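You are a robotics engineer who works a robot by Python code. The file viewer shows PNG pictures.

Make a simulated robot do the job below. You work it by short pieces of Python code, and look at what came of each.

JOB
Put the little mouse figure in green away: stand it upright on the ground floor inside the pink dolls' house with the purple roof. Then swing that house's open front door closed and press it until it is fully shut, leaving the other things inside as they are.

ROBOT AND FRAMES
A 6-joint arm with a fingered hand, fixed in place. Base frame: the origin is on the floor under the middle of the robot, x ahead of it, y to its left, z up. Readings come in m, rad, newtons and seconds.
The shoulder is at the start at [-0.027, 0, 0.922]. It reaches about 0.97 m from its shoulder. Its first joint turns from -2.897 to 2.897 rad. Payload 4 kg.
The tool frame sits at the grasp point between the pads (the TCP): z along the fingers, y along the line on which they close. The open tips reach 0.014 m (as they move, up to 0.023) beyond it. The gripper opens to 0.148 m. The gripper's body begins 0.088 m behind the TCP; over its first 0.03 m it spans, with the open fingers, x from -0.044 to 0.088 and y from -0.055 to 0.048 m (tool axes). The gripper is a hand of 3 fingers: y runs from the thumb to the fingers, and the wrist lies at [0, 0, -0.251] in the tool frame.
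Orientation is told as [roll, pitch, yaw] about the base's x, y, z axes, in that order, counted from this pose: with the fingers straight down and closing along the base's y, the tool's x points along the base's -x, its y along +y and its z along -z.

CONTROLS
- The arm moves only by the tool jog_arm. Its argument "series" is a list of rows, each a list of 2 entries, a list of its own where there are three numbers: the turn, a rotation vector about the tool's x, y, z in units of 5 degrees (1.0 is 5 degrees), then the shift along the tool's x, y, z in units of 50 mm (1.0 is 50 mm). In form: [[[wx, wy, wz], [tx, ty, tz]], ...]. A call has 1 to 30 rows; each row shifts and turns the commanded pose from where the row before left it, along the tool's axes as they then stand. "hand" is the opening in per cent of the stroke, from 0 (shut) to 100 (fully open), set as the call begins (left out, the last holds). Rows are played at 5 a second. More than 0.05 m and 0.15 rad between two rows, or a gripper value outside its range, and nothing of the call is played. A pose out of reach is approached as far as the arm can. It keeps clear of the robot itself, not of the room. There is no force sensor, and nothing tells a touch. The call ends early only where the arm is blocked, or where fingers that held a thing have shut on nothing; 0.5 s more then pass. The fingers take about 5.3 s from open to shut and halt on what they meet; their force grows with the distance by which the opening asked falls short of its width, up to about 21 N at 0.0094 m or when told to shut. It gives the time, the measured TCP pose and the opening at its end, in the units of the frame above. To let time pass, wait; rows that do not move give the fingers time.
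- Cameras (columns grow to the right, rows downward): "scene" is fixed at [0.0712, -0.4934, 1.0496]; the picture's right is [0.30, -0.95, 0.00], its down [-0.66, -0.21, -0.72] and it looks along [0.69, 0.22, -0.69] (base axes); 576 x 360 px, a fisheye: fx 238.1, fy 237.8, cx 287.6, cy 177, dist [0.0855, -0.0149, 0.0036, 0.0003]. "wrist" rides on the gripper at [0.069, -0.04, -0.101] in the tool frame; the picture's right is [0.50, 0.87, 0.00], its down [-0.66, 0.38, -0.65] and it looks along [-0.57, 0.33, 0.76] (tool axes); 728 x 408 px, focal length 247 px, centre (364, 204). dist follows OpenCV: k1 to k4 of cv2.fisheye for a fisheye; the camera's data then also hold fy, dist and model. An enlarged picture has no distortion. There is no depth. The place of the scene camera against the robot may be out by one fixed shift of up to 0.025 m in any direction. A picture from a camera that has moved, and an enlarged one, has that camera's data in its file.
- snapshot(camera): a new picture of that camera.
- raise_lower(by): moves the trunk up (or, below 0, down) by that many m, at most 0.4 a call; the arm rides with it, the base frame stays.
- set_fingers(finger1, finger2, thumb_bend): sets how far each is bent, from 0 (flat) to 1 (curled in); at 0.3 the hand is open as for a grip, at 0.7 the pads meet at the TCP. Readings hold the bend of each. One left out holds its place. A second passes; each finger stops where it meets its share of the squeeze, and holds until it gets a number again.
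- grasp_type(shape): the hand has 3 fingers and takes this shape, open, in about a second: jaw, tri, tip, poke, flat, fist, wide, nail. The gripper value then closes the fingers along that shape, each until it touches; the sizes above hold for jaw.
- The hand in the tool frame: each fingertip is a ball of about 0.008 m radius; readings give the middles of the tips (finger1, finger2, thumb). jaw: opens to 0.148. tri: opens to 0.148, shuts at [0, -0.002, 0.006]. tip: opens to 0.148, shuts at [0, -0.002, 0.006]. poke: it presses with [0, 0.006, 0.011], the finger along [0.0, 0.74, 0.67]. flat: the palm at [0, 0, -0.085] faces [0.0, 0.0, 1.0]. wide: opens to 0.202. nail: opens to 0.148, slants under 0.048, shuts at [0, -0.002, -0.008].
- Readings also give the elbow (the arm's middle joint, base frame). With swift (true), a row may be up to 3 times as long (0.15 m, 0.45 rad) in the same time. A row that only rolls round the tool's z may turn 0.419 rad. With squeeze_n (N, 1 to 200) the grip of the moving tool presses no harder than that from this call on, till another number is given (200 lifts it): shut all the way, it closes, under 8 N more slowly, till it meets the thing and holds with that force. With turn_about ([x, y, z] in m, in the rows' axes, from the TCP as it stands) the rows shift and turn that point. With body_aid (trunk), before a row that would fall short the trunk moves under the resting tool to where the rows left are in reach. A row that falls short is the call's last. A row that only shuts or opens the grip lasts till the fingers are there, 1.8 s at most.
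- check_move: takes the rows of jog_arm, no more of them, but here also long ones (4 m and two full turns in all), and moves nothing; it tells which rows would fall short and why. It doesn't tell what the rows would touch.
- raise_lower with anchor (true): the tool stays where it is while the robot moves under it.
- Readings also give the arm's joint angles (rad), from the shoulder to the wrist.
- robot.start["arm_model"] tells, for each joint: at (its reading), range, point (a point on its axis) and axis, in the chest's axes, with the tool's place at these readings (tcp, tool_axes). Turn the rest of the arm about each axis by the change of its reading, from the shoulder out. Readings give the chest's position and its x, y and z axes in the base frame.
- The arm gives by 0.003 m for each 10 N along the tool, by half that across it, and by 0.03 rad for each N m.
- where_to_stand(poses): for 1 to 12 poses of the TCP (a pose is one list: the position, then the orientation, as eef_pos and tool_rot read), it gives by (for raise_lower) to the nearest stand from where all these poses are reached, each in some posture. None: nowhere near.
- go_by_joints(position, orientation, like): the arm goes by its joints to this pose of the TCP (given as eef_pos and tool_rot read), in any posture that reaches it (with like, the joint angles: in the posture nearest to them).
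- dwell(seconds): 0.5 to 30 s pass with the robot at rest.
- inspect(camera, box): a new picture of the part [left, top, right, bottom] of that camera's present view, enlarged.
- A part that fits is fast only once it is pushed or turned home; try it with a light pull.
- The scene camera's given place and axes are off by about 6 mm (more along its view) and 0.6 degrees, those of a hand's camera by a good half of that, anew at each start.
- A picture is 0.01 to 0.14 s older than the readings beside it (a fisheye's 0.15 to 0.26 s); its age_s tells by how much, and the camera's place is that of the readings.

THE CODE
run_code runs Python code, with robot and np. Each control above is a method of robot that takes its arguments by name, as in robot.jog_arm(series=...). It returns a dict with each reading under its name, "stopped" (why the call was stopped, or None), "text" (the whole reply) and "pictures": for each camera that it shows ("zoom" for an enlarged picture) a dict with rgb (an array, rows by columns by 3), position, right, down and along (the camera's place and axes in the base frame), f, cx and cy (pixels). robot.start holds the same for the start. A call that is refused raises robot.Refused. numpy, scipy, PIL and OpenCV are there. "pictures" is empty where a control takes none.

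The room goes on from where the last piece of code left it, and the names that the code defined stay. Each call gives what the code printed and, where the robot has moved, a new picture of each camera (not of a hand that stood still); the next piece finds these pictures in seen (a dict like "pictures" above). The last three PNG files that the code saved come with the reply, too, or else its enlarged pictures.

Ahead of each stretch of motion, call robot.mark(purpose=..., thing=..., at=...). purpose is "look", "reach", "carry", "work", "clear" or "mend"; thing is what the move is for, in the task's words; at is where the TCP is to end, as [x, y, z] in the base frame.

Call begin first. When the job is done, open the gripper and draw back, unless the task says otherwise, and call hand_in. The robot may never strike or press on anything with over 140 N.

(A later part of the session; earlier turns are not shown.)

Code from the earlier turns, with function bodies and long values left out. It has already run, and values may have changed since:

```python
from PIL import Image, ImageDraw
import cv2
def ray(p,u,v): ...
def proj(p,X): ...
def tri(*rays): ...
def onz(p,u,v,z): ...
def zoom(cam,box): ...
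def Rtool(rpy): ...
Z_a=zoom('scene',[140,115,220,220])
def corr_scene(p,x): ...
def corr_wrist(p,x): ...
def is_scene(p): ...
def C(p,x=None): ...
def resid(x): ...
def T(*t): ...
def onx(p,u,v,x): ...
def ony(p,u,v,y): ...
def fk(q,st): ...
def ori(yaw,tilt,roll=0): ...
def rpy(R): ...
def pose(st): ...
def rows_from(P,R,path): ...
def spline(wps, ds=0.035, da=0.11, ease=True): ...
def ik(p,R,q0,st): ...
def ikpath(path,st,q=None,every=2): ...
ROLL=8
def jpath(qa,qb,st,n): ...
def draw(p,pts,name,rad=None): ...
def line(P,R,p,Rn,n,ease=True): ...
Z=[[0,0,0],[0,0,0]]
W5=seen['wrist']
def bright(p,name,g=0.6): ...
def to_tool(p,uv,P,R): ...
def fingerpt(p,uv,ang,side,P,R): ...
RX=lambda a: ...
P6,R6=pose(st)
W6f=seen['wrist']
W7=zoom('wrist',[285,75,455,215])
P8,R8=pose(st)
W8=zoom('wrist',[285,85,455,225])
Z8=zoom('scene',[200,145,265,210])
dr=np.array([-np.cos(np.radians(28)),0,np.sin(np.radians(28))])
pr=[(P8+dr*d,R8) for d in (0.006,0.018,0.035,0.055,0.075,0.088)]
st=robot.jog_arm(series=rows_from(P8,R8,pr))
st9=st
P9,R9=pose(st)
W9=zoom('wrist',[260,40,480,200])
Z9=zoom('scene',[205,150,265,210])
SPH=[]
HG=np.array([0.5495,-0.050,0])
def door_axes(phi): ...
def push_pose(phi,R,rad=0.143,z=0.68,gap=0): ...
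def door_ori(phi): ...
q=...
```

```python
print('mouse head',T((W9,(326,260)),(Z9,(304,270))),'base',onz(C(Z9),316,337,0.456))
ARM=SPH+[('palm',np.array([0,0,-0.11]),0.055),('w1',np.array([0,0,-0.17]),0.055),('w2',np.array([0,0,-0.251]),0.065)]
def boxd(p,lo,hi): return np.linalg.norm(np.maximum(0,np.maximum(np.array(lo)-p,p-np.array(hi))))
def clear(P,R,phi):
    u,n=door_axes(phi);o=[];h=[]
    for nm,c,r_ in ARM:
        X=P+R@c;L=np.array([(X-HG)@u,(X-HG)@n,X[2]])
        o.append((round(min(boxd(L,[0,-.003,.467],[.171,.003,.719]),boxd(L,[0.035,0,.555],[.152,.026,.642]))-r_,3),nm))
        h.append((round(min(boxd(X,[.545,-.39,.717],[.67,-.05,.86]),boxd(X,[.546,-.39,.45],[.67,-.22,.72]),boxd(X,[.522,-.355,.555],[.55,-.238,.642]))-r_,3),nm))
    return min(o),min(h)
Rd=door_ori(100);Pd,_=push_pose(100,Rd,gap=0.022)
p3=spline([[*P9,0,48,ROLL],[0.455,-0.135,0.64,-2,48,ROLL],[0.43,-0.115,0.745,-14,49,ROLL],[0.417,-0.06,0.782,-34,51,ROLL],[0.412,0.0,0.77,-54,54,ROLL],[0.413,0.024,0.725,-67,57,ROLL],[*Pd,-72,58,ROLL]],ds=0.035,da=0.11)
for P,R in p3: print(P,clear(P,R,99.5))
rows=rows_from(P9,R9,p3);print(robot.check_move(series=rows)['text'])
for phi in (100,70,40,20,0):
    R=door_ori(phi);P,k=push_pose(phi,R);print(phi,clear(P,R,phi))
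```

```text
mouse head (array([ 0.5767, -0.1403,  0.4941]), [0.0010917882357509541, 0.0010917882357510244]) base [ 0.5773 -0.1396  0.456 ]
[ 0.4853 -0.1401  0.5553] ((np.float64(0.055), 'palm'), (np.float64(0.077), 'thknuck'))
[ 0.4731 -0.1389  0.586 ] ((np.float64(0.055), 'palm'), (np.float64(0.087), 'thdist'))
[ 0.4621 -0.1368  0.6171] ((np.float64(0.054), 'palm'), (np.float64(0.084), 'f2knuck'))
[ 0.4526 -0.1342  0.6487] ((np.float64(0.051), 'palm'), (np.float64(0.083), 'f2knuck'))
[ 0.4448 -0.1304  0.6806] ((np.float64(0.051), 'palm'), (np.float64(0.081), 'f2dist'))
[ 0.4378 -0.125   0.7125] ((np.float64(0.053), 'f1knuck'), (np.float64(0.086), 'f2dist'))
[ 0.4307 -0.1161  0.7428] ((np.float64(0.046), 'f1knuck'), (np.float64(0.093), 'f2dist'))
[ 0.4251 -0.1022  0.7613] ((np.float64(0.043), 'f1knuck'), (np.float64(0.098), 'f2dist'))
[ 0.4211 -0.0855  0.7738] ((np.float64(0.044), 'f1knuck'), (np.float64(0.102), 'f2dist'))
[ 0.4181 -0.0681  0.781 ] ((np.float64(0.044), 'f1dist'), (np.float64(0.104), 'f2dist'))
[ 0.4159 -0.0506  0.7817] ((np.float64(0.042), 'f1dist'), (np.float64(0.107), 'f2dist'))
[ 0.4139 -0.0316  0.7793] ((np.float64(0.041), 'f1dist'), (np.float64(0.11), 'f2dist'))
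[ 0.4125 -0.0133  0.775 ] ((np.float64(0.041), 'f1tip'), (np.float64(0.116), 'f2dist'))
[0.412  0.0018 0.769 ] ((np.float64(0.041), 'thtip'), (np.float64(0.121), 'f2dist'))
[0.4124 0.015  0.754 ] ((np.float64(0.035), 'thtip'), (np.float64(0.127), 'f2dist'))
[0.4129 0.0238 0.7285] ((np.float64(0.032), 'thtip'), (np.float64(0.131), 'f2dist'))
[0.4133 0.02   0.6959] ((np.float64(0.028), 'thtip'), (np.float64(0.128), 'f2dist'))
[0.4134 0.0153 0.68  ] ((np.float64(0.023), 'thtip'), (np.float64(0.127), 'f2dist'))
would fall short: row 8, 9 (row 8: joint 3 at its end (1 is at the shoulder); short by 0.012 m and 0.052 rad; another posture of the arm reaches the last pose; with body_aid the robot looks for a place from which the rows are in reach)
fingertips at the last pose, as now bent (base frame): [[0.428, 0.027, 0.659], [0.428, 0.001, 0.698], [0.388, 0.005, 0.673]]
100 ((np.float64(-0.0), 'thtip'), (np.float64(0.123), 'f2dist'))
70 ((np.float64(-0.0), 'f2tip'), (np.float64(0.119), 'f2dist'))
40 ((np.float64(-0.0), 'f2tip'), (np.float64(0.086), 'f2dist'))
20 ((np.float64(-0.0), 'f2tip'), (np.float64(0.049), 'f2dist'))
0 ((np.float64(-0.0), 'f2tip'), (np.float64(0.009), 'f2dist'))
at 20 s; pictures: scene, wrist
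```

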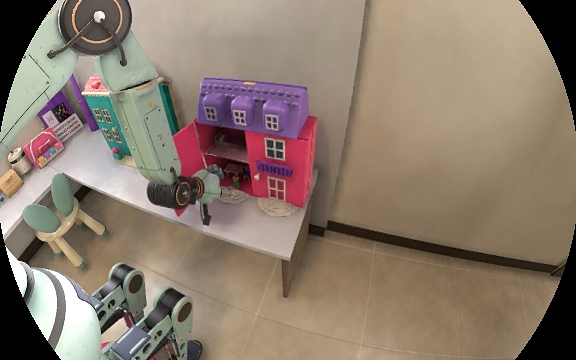

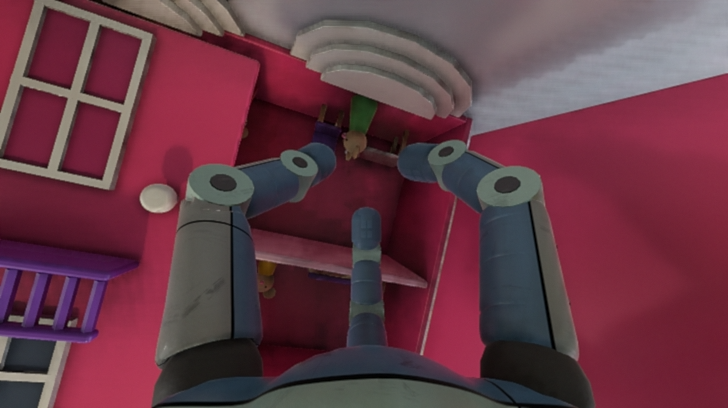

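```python
p3=spline([[*P9,0,48,ROLL],[0.47,-0.137,0.64,-2,47,ROLL],[0.46,-0.118,0.745,-14,46,ROLL],[0.447,-0.06,0.782,-34,48,ROLL],[0.43,0.0,0.77,-54,53,ROLL],[0.417,0.024,0.725,-67,57,ROLL],[*Pd,-72,58,ROLL]],ds=0.035,da=0.11)
print(min(clear(P,R,99.5)[0] for P,R in p3[:-2]),min(clear(P,R,99.5)[1] for P,R in p3))
rows=rows_from(P9,R9,p3);ck=robot.check_move(series=rows)['text'];print(ck)
ikpath(p3,st9,every=3)
if ck.startswith('every row'):
    robot.mark(purpose='reach',thing="pink house's open front door",at=Pd.tolist())
    st=robot.jog_arm(series=rows,hand=0,squeeze_n=200);print(st['text'])
    st10=st;P10,R10=pose(st)
    Z10=zoom('scene',[140,105,230,220])
```

```text
(np.float64(0.033), 'thtip') (np.float64(0.058), 'f2dist')
every row is in reach
fingertips at the last pose, as now bent (base frame): [[0.428, 0.027, 0.659], [0.428, 0.001, 0.698], [0.388, 0.005, 0.673]]
0 [ 0.4872 -0.1402  0.557 ] [ 0.37  0.85  0.    2.15 -0.4  -0.93 -1.37] 0.0 wrist [ 0.3  -0.14  0.73]
3 [ 0.4678 -0.1355  0.6598] [ 0.37  0.52  0.    2.35 -0.4  -0.79 -1.3 ] 0.0 wrist [ 0.29 -0.13  0.83]
6 [ 0.458  -0.1116  0.7543] [ 0.19  0.19  0.    2.44  0.09 -0.52 -1.41] 0.0 wrist [ 0.29 -0.06  0.93]
9 [ 0.4458 -0.0552  0.7819] [-0.17  0.14  0.    2.42  1.13 -0.66 -1.9 ] 0.0 wrist [0.29 0.05 0.95]
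12 [ 0.4301 -0.0003  0.7701] [-0.45  0.31  0.    2.26  1.63 -1.   -1.89] 0.0 wrist [0.31 0.16 0.92]
15 [0.4143 0.0202 0.6968] [-0.52  0.62  0.    2.04  1.85 -1.18 -1.71] 0.0 wrist [0.34 0.22 0.83]
16 [0.4134 0.0153 0.68  ] [-0.51  0.66  0.    2.02  1.85 -1.18 -1.68] 0.0 wrist [0.35 0.22 0.81]
time: 23.8
eef_pos: [0.4136, 0.0154, 0.6796]
tool_rot: [0.215, -0.994, -1.51]
grip_width: 0.0001
shape: jaw
bend: [0.7, 0.7, 0.7]
fingertips: [[0.0067, 0.0032, 0.008], [-0.0063, 0.0028, 0.0069], [-0.0001, -0.0081, 0.0072]]
joint angles: [-0.508, 0.658, 0.0, 2.028, 1.852, -1.176, -1.682]
elbow: [0.2544, 0.1249, 1.1358]
joints allow a turn about the tool's z of: [4.538, -1.222]
trunk travel left (down, up): [-0.075, 0.242]
chest position: [-0.0574, 0.0005, 0.929]
chest axes: [[0.974, 0.0, -0.2265], [0.0, 1.0, 0.0], [0.2265, 0.0, 0.974]]
at 24 s; pictures: scene, wrist, 065_zoom.png
```

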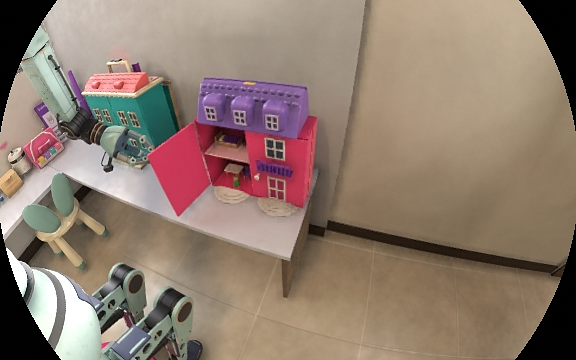

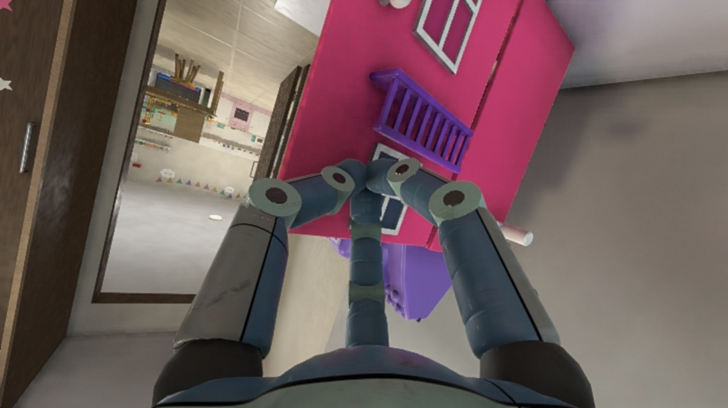

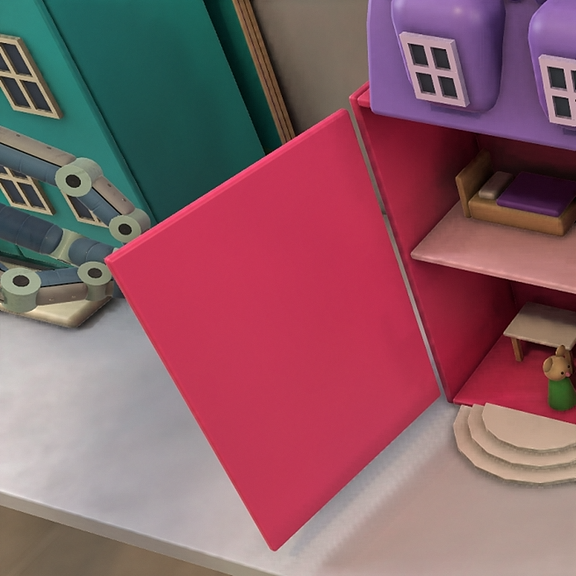

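```python
Z_ref=zoom('scene',[195,105,315,225])
arc=[(push_pose(100,Rd,gap=0.012)[0],Rd),(push_pose(100,Rd,gap=0.002)[0],Rd)]
for phi in [97,92,86,79,72,65,58,51,44,37,30,23,17,12,8,6]:
    R=door_ori(phi);arc.append((push_pose(phi,R)[0],R))
rows=rows_from(P10,R10,arc);ck=robot.check_move(series=rows)['text'];print(ck)
if ck.startswith('every row'):
    robot.mark(purpose='work',thing="pink house's open front door",at=push_pose(0,door_ori(0))[0].tolist())
    st=robot.jog_arm(series=rows);print(st['text'],arc[-1][0])
    st11=st;P11,R11=pose(st)
    Z11=zoom('scene',[195,105,315,225])
```

```text
every row is in reach
fingertips at the last pose, as now bent (base frame): [[0.52, -0.186, 0.672], [0.525, -0.188, 0.683], [0.521, -0.198, 0.676]]
time: 27.8
eef_pos: [0.5171, -0.1896, 0.6812]
tool_rot: [0.315, -1.157, -0.419]
grip_width: 0.0001
shape: jaw
bend: [0.7, 0.7, 0.69]
fingertips: [[0.0069, 0.0024, 0.0059], [-0.0061, 0.0013, 0.0062], [-0.0009, -0.0092, 0.0061]]
joint angles: [0.475, 0.705, 0.0, 2.234, -0.428, -1.22, -1.333]
elbow: [0.2669, -0.1234, 1.1222]
joints allow a turn about the tool's z of: [4.189, -1.571]
trunk travel left (down, up): [-0.075, 0.242]
chest position: [-0.0574, 0.0005, 0.929]
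chest axes: [[0.974, 0.0, -0.2265], [0.0, 1.0, 0.0], [0.2265, 0.0, 0.974]] [ 0.5153 -0.1904  0.68  ]
at 28 s; pictures: scene, wrist, 067_zoom.png, 070_zoom.png
```

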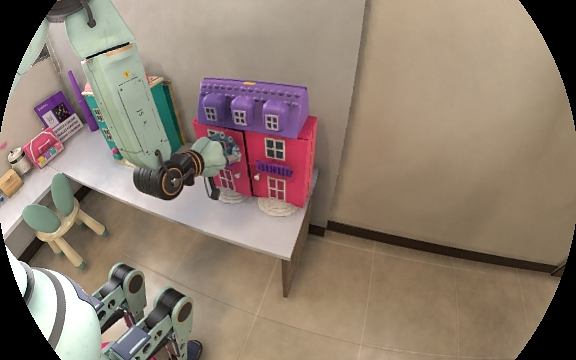

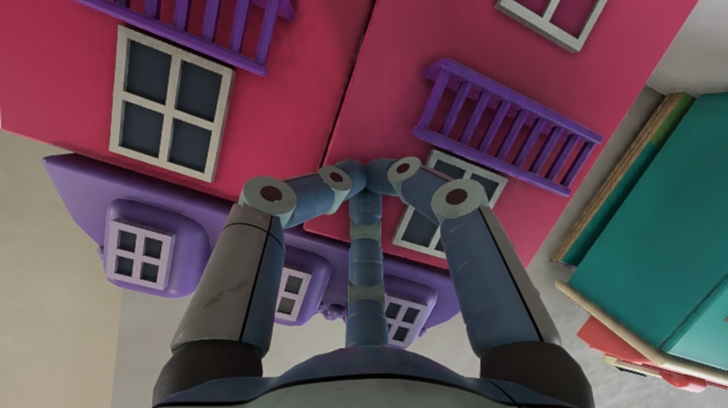

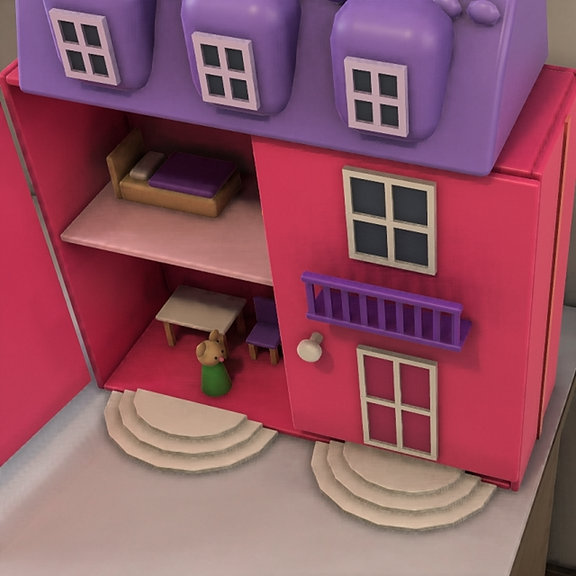

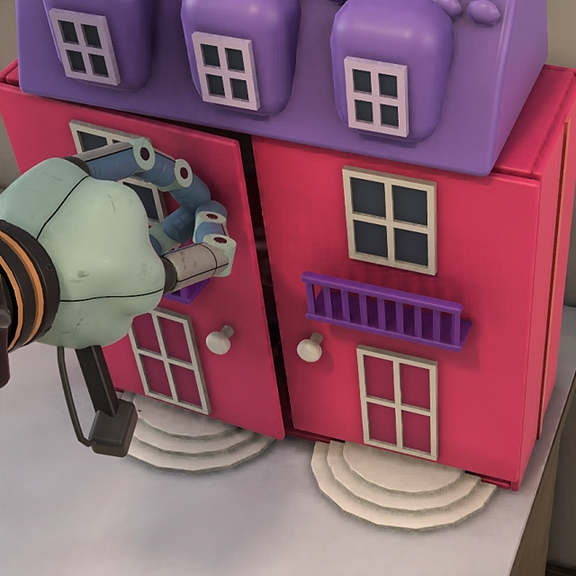

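```python
kl=onz(C(Z11),218,343,0.569);kr=onz(C(Z11),310,350,0.569);print(kl,kr)
print(onz(C(Z11),281,439,0.469),onz(C(Z11),294,428,0.469))
gap=kr[0]-kl[0];print(gap)
assert 0.005<gap<0.02
d=np.array([1,-0.05,0])
pp=[(P11+d*gap*t,R11) for t in (0.3,0.6,0.85,1.0)]
st=robot.jog_arm(series=rows_from(P11,R11,pp));print(st['text'])
st12=st;P12,R12=pose(st)
Z12=zoom('scene',[195,105,315,225]);Z12b=zoom('scene',[230,165,270,205])
```

```text
[ 0.5206 -0.1879  0.569 ] [ 0.533  -0.2479  0.569 ]
[ 0.5333 -0.2153  0.469 ] [ 0.546 -0.22   0.469]
0.01235869870437023
time: 28.8
eef_pos: [0.5285, -0.1901, 0.68]
tool_rot: [0.319, -1.154, -0.421]
grip_width: 0.0002
shape: jaw
bend: [0.7, 0.71, 0.69]
fingertips: [[0.0076, 0.0023, 0.0058], [-0.0061, 0.0013, 0.0062], [-0.0009, -0.0092, 0.0061]]
joint angles: [0.461, 0.71, 0.0, 2.199, -0.419, -1.19, -1.321]
elbow: [0.2723, -0.1235, 1.1217]
joints allow a turn about the tool's z of: [4.189, -1.571]
trunk travel left (down, up): [-0.075, 0.242]
chest position: [-0.0575, 0.0005, 0.929]
chest axes: [[0.974, 0.0, -0.2264], [0.0, 1.0, 0.0], [0.2264, 0.0, 0.974]]
at 29 s; pictures: scene, wrist, 073_zoom.png, 074_zoom.png
```

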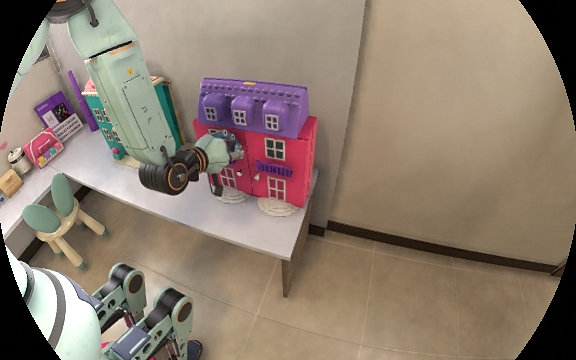

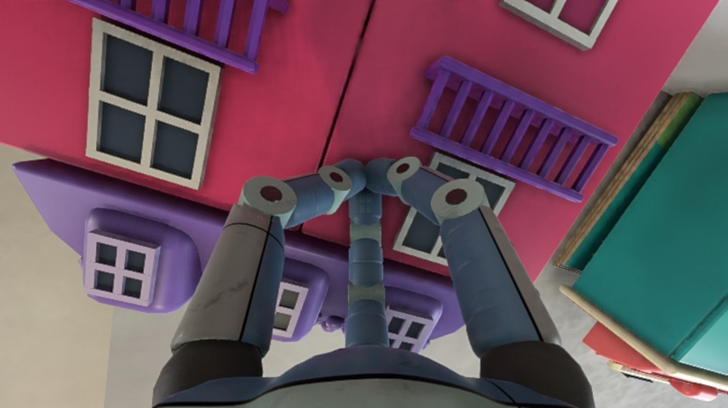

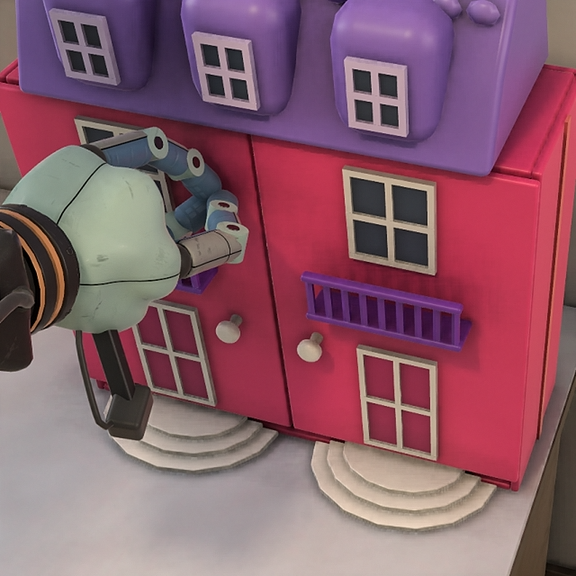

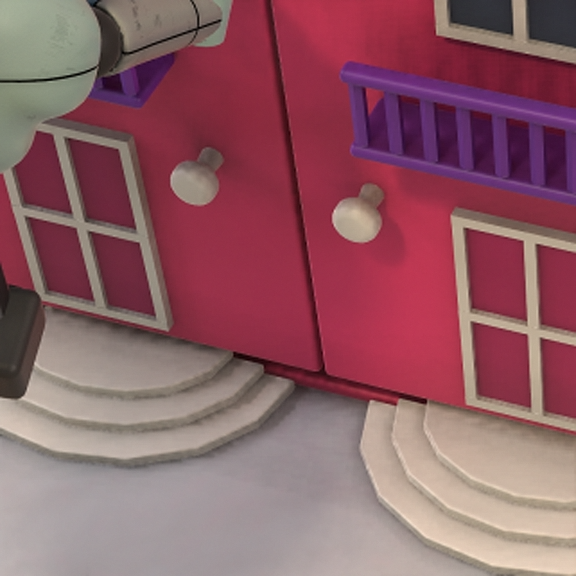

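```python
def knobs(p):
    im=np.array(p['rgb']).astype(int);out=[]
    for c in ((195,182),(357,220)):
        m=((im[...,1]>0.72*im[...,0])&(im[...,0]>95)).astype(np.uint8)
        w=np.zeros_like(m);w[c[1]-40:c[1]+40,c[0]-35:c[0]+40]=1
        dt=cv2.distanceTransform(m*w,cv2.DIST_L2,5);ys,xs=np.where(dt>dt.max()-2)
        out.append(onz(C(p),xs.mean(),ys.mean(),0.569))
    return out
print(knobs(Z12b))
pp=[(P12+np.array([t,0,0]),R12) for t in (0.0018,0.0032,0.0032)]
st=robot.jog_arm(series=rows_from(P12,R12,pp));print(st['text'])
st13=st;P13,R13=pose(st)
Z13=zoom('scene',[195,105,315,225]);Z13b=zoom('scene',[230,165,270,205]);print(knobs(Z13b))
```

```text
[array([ 0.5319, -0.1893,  0.569 ]), array([ 0.5325, -0.2473,  0.569 ])]
time: 29.9
eef_pos: [0.529, -0.1897, 0.6803]
tool_rot: [0.319, -1.154, -0.421]
grip_width: 0.0016
shape: jaw
bend: [0.7, 0.71, 0.69]
fingertips: [[0.0076, 0.0023, 0.0058], [-0.0048, 0.0016, 0.0052], [-0.0009, -0.0092, 0.0061]]
joint angles: [0.459, 0.709, 0.0, 2.196, -0.415, -1.185, -1.319]
elbow: [0.269, -0.1221, 1.121]
joints allow a turn about the tool's z of: [4.189, -1.571]
trunk travel left (down, up): [-0.075, 0.242]
chest position: [-0.0577, 0.0005, 0.9289]
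chest axes: [[0.9741, 0.0, -0.2262], [0.0, 1.0, 0.0], [0.2262, 0.0, 0.9741]]
[array([ 0.5321, -0.1894,  0.569 ]), array([ 0.5325, -0.2473,  0.569 ])]
at 30 s; pictures: scene, wrist, 077_zoom.png, 078_zoom.png
```

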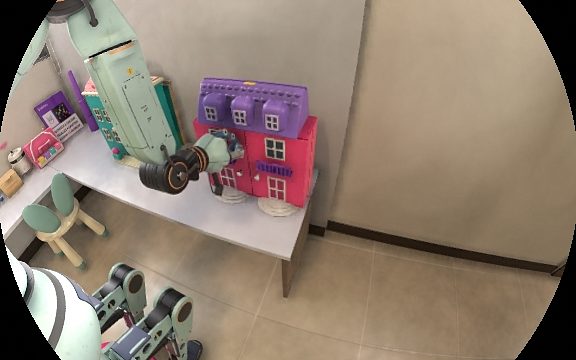

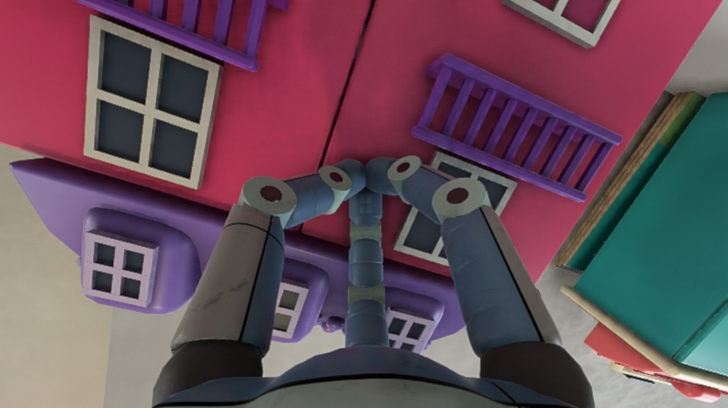

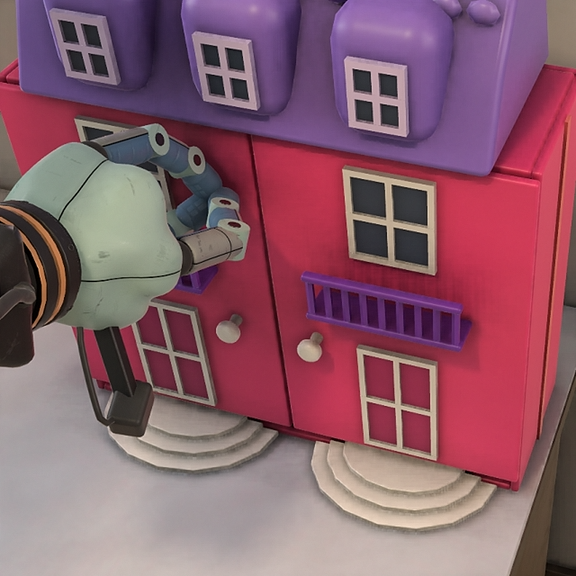

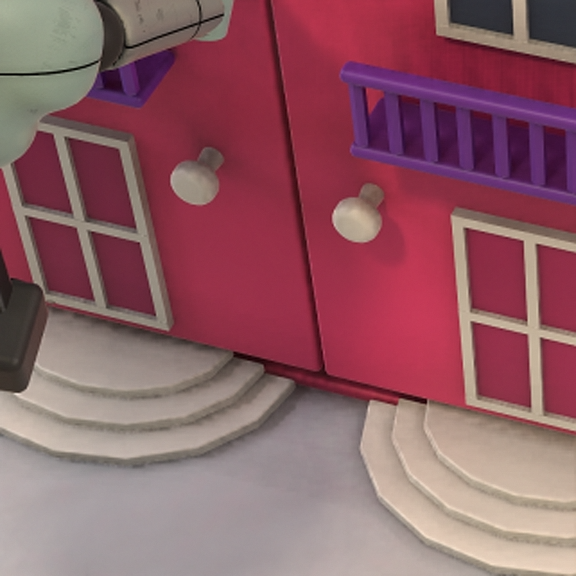

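```python
E=np.array([0.44,-0.20,0.70]);RE=ori(-4,58,ROLL)
rows=rows_from(P13,R13,line(P13,R13,E,RE,9,ease=False));ck=robot.check_move(series=rows)['text'];print(ck)
if ck.startswith('every row'):
    robot.mark(purpose='clear',thing="pink house's front door",at=E.tolist())
    st=robot.jog_arm(series=rows,hand=100);print(st['text'])
    if st['grip_width']<0.14: st=robot.dwell(seconds=2.5);print(st['grip_width'])
    Z14=zoom('scene',[195,105,315,225]);Z14b=zoom('scene',[230,165,270,205]);print(knobs(Z14b))
```

```text
every row is in reach
fingertips at the last pose, as now bent (base frame): [[0.444, -0.198, 0.691], [0.449, -0.2, 0.701], [0.446, -0.21, 0.695]]
time: 32.2
eef_pos: [0.4422, -0.2002, 0.6994]
tool_rot: [0.229, -1.001, -0.341]
grip_width: 0.1479
shape: jaw
bend: [0.3, 0.3, 0.3]
fingertips: [[0.0716, 0.0411, 0.0065], [-0.0712, 0.041, 0.006], [-0.0003, -0.0815, 0.0057]]
joint angles: [0.6, 0.538, 0.0, 2.41, -0.581, -1.082, -1.299]
elbow: [0.2207, -0.1275, 1.1739]
joints allow a turn about the tool's z of: [4.189, -1.571]
trunk travel left (down, up): [-0.075, 0.242]
chest position: [-0.0572, 0.0004, 0.929]
chest axes: [[0.974, 0.0, -0.2267], [0.0, 1.0, 0.0001], [0.2267, -0.0001, 0.974]]
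[array([ 0.5358, -0.1848,  0.569 ]), array([ 0.5361, -0.2409,  0.569 ])]
at 32 s; pictures: scene, wrist, 082_zoom.png, 083_zoom.png
```

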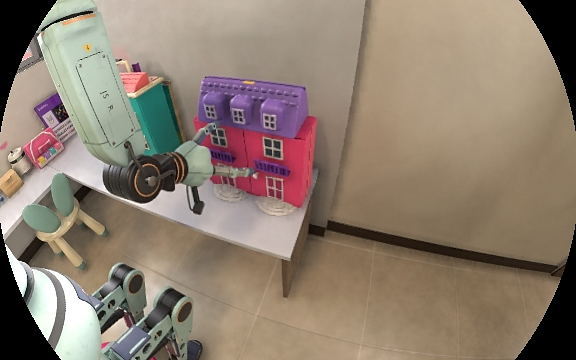

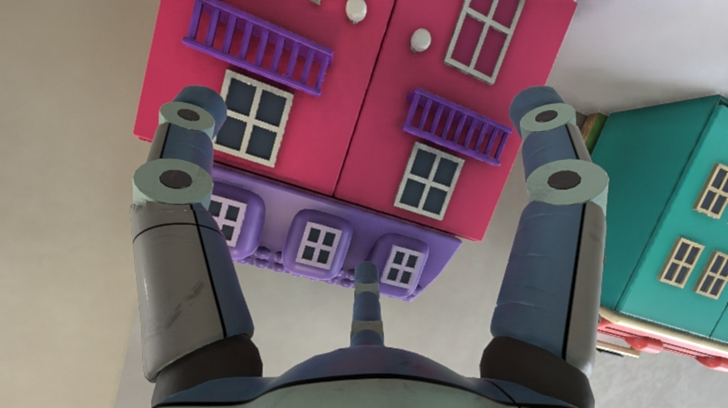

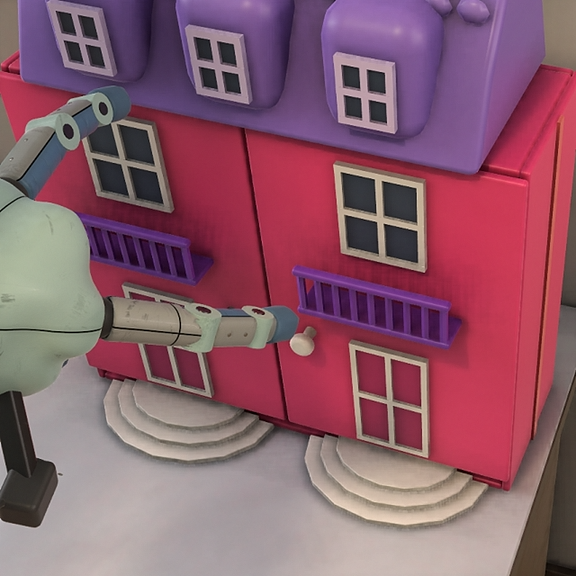

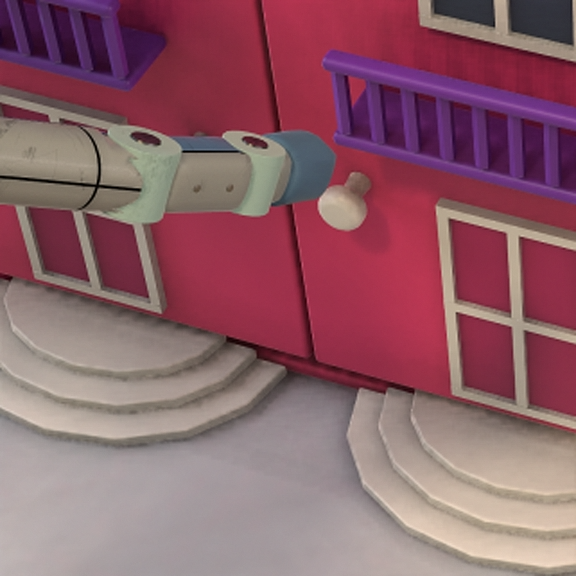

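```python
st14=st;P14,R14=pose(st)
def match(a,b,uv,h=14,w=32):
    A=np.array(a['rgb']).astype(np.uint8);B=np.array(b['rgb']).astype(np.uint8);u,v=uv
    m=cv2.matchTemplate(B[v-w:v+w+1,u-w:u+w+1],A[v-h:v+h+1,u-h:u+h+1],cv2.TM_CCOEFF_NORMED)
    _,mx,_,l=cv2.minMaxLoc(m);return (u+l[0]-(w-h),v+l[1]-(w-h)),round(mx,2)
Z15=zoom('scene',[195,105,315,225])
for n,uv,z in [('FR foot',(516,488),0.45),('step L end',(277,432),0.455),('step R end',(316,442),0.455),('knob',(310,350),0.569),('upwin TL',(343,168),0.71),('roof FR',(490,173),0.72),('dormer L',(118,85),0.733),('top BR',(543,66),0.72)]:
    uv2,sc=match(Z13,Z15,uv);print(n,uv,uv2,sc,onz(C(Z15),*uv2,z)-onz(C(Z13),*uv,z),match(Z14,Z15,uv2)[0])
W15=zoom('wrist',[270,0,470,215])
```

```text
FR foot (516, 488) (507, 487) 0.98 [-0.0011  0.0064  0.    ] (507, 487)
step L end (277, 432) (272, 425) 0.97 [0.0052 0.0065 0.    ] (272, 425)
step R end (316, 442) (310, 436) 0.97 [0.0041 0.0065 0.    ] (310, 436)
knob (310, 350) (303, 344) 0.94 [0.0038 0.0066 0.    ] (303, 344)
upwin TL (343, 168) (334, 164) 0.98 [0.0021 0.0063 0.    ] (334, 164)
roof FR (490, 173) (478, 172) 0.98 [-0.0011  0.0065  0.    ] (478, 172)
dormer L (118, 85) (114, 76) 0.93 [0.0082 0.0074 0.    ] (114, 76)
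top BR (543, 66) (539, 66) 0.98 [-0.0008  0.0024  0.    ] (539, 66)
at 32 s; pictures: 085_zoom.png, 086_zoom.png
```

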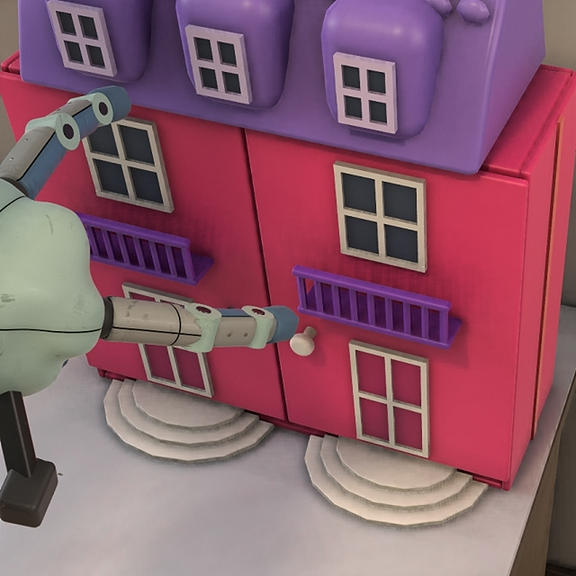

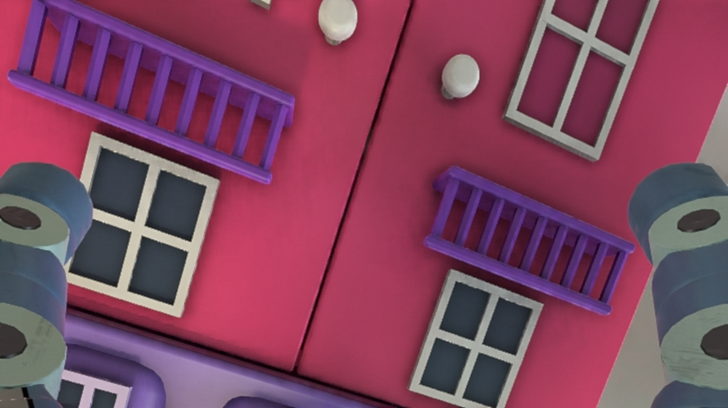

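```python
L=np.array([0.42,-0.16,0.522]);RL=ori(0,62,30)
rows=rows_from(P14,R14,line(P14,R14,L,RL,9));ck=robot.check_move(series=rows)['text'];print(ck,L+RL@np.array([0.069,-0.04,-0.101]))
if ck.startswith('every row'):
    robot.mark(purpose='look',thing='mouse figure in green',at=L.tolist())
    st=robot.jog_arm(series=rows);print(st['text'])
    Wl=robot.snapshot(camera='wrist')['pictures']['wrist']
    u,v=proj(C(Wl),[0.584,-0.133,0.464]);print(u,v)
    Wl1=zoom('wrist',[int(u-55),max(0,int(v-30)),int(u+55),int(v+30)]);bright(Wl1,'a.png')
    u,v=proj(C(Wl),[0.60,-0.25,0.462])
    Wl2=zoom('wrist',[int(u-55),max(0,int(v-30)),int(u+55),int(v+30)]);bright(Wl2,'b.png')
    Z16=zoom('scene',[195,105,315,225]);bright(Z16,'c.png',1)
```

```text
every row is in reach
fingertips at the last pose, as now bent (base frame): [[0.404, -0.09, 0.483], [0.463, -0.16, 0.592], [0.405, -0.232, 0.484]] [ 0.2934 -0.1601  0.499 ]
time: 34.5
eef_pos: [0.4179, -0.1602, 0.5218]
tool_rot: [0.752, -0.87, -0.883]
grip_width: 0.1479
shape: jaw
bend: [0.3, 0.3, 0.3]
fingertips: [[0.0716, 0.0411, 0.0065], [-0.0712, 0.041, 0.006], [-0.0003, -0.0815, 0.0057]]
joint angles: [0.518, 1.136, 0.0, 2.203, -0.506, -1.48, -1.147]
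elbow: [0.3021, -0.1751, 0.9708]
joints allow a turn about the tool's z of: [4.014, -1.745]
trunk travel left (down, up): [-0.075, 0.242]
chest position: [-0.0574, 0.0006, 0.929]
chest axes: [[0.974, 0.0, -0.2265], [0.0, 1.0, -0.0001], [0.2265, 0.0001, 0.974]]
388.9612117373956 115.18564770679598
at 34 s; pictures: scene, wrist, a.png, b.png, c.png
```

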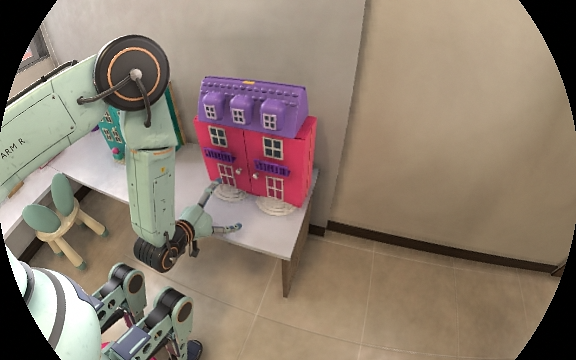

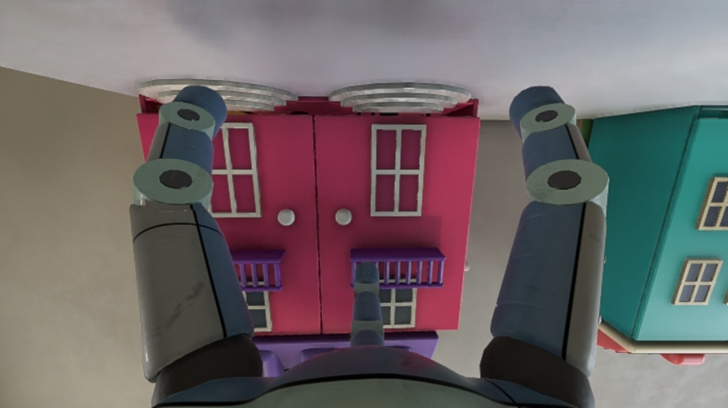

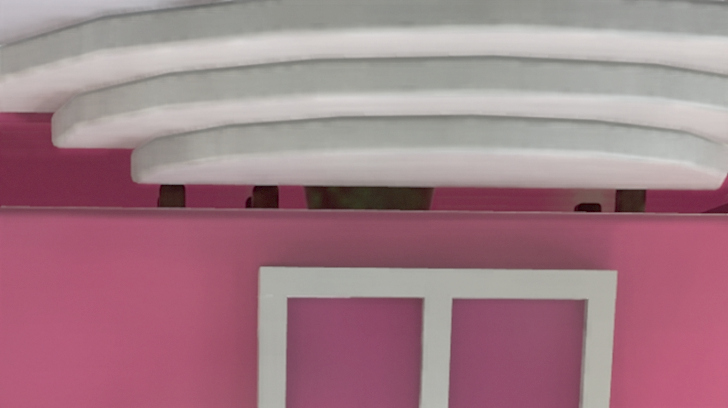

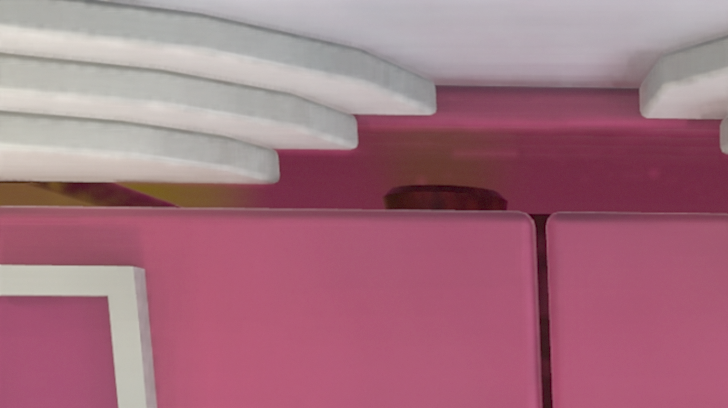

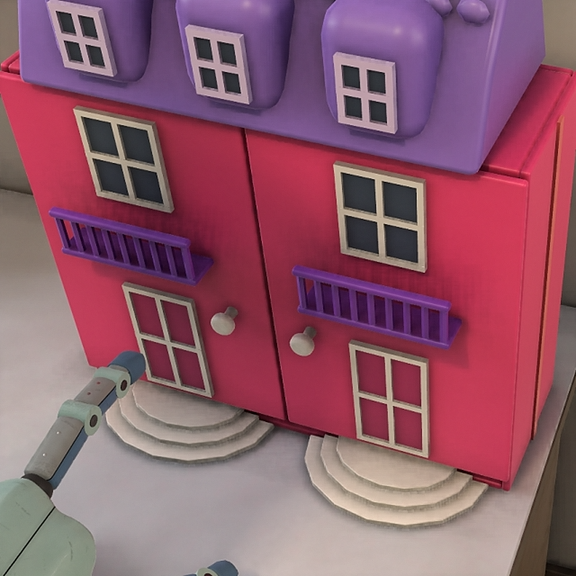

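```python
Z17=zoom('scene',[230,165,270,205])
def knob(p,c):
    im=np.array(p['rgb']).astype(int);m=((im[...,1]>0.72*im[...,0])&(im[...,0]>95)).astype(np.uint8)
    w=np.zeros_like(m);w[c[1]-45:c[1]+45,c[0]-45:c[0]+45]=1
    dt=cv2.distanceTransform(m*w,cv2.DIST_L2,5);ys,xs=np.where(dt>dt.max()-2);return onz(C(p),xs.mean(),ys.mean(),0.569)
a,b=knob(Z17,(184,167)),knob(Z17,(343,208));print(a,b,'dx now',a[0]-b[0],'expected if still at stop',-0.0004+0.058*0.033)
u,v=proj(C(Wl),[0.60,-0.31,0.462])
Wl3=zoom('wrist',[int(u-55),max(0,int(v-30)),int(u+55),int(v+30)]);bright(Wl3,'a.png')
im=(255*(np.array(W6f['rgb'])[:110,:240]/255.)**0.6).astype(np.uint8);Image.fromarray(im).resize((720,330),Image.BICUBIC).save('b.png')
bright(Z17,'c.png',1)
print([onz(C(Wl2),*uv,0.457) for uv in [(120,184),(175,205),(40,184),(100,205)]],proj(C(W6f),onz(C(Wl2),100,200,0.457)))
```

```text
[ 0.5381 -0.1825  0.569 ] [ 0.5358 -0.2404  0.569 ] dx now 0.0022927304218792743 expected if still at stop 0.0015140000000000002
[array([ 0.6049, -0.2955,  0.457 ]), array([ 0.633, -0.297,  0.457]), array([ 0.6051, -0.3098,  0.457 ]), array([ 0.6333, -0.3117,  0.457 ])] [82.2705 46.1185]
at 34 s; pictures: a.png, b.png, c.png
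```

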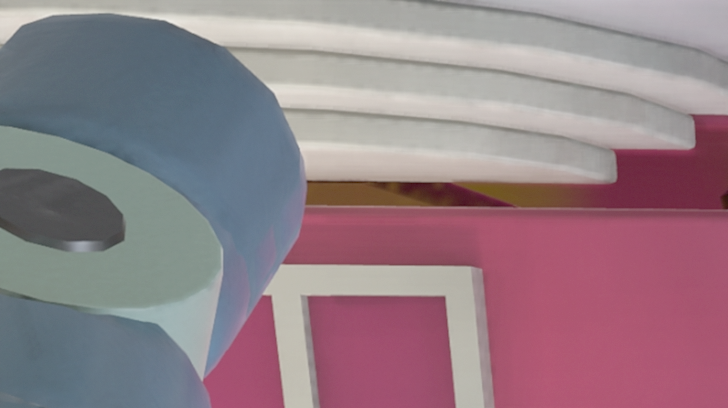

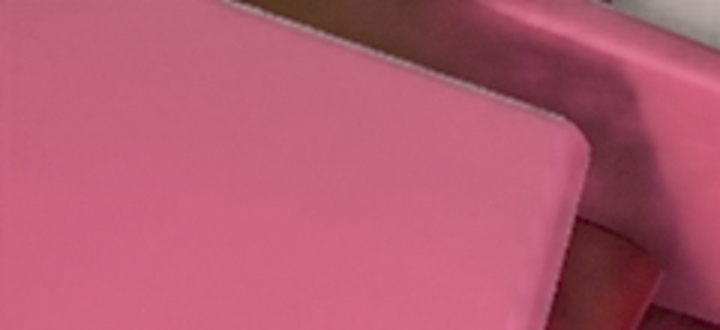

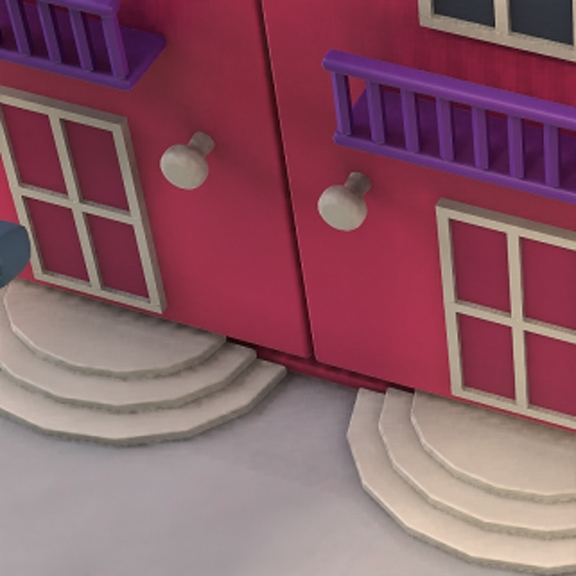

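Request:
hand_in()

```text
Handed in.
```

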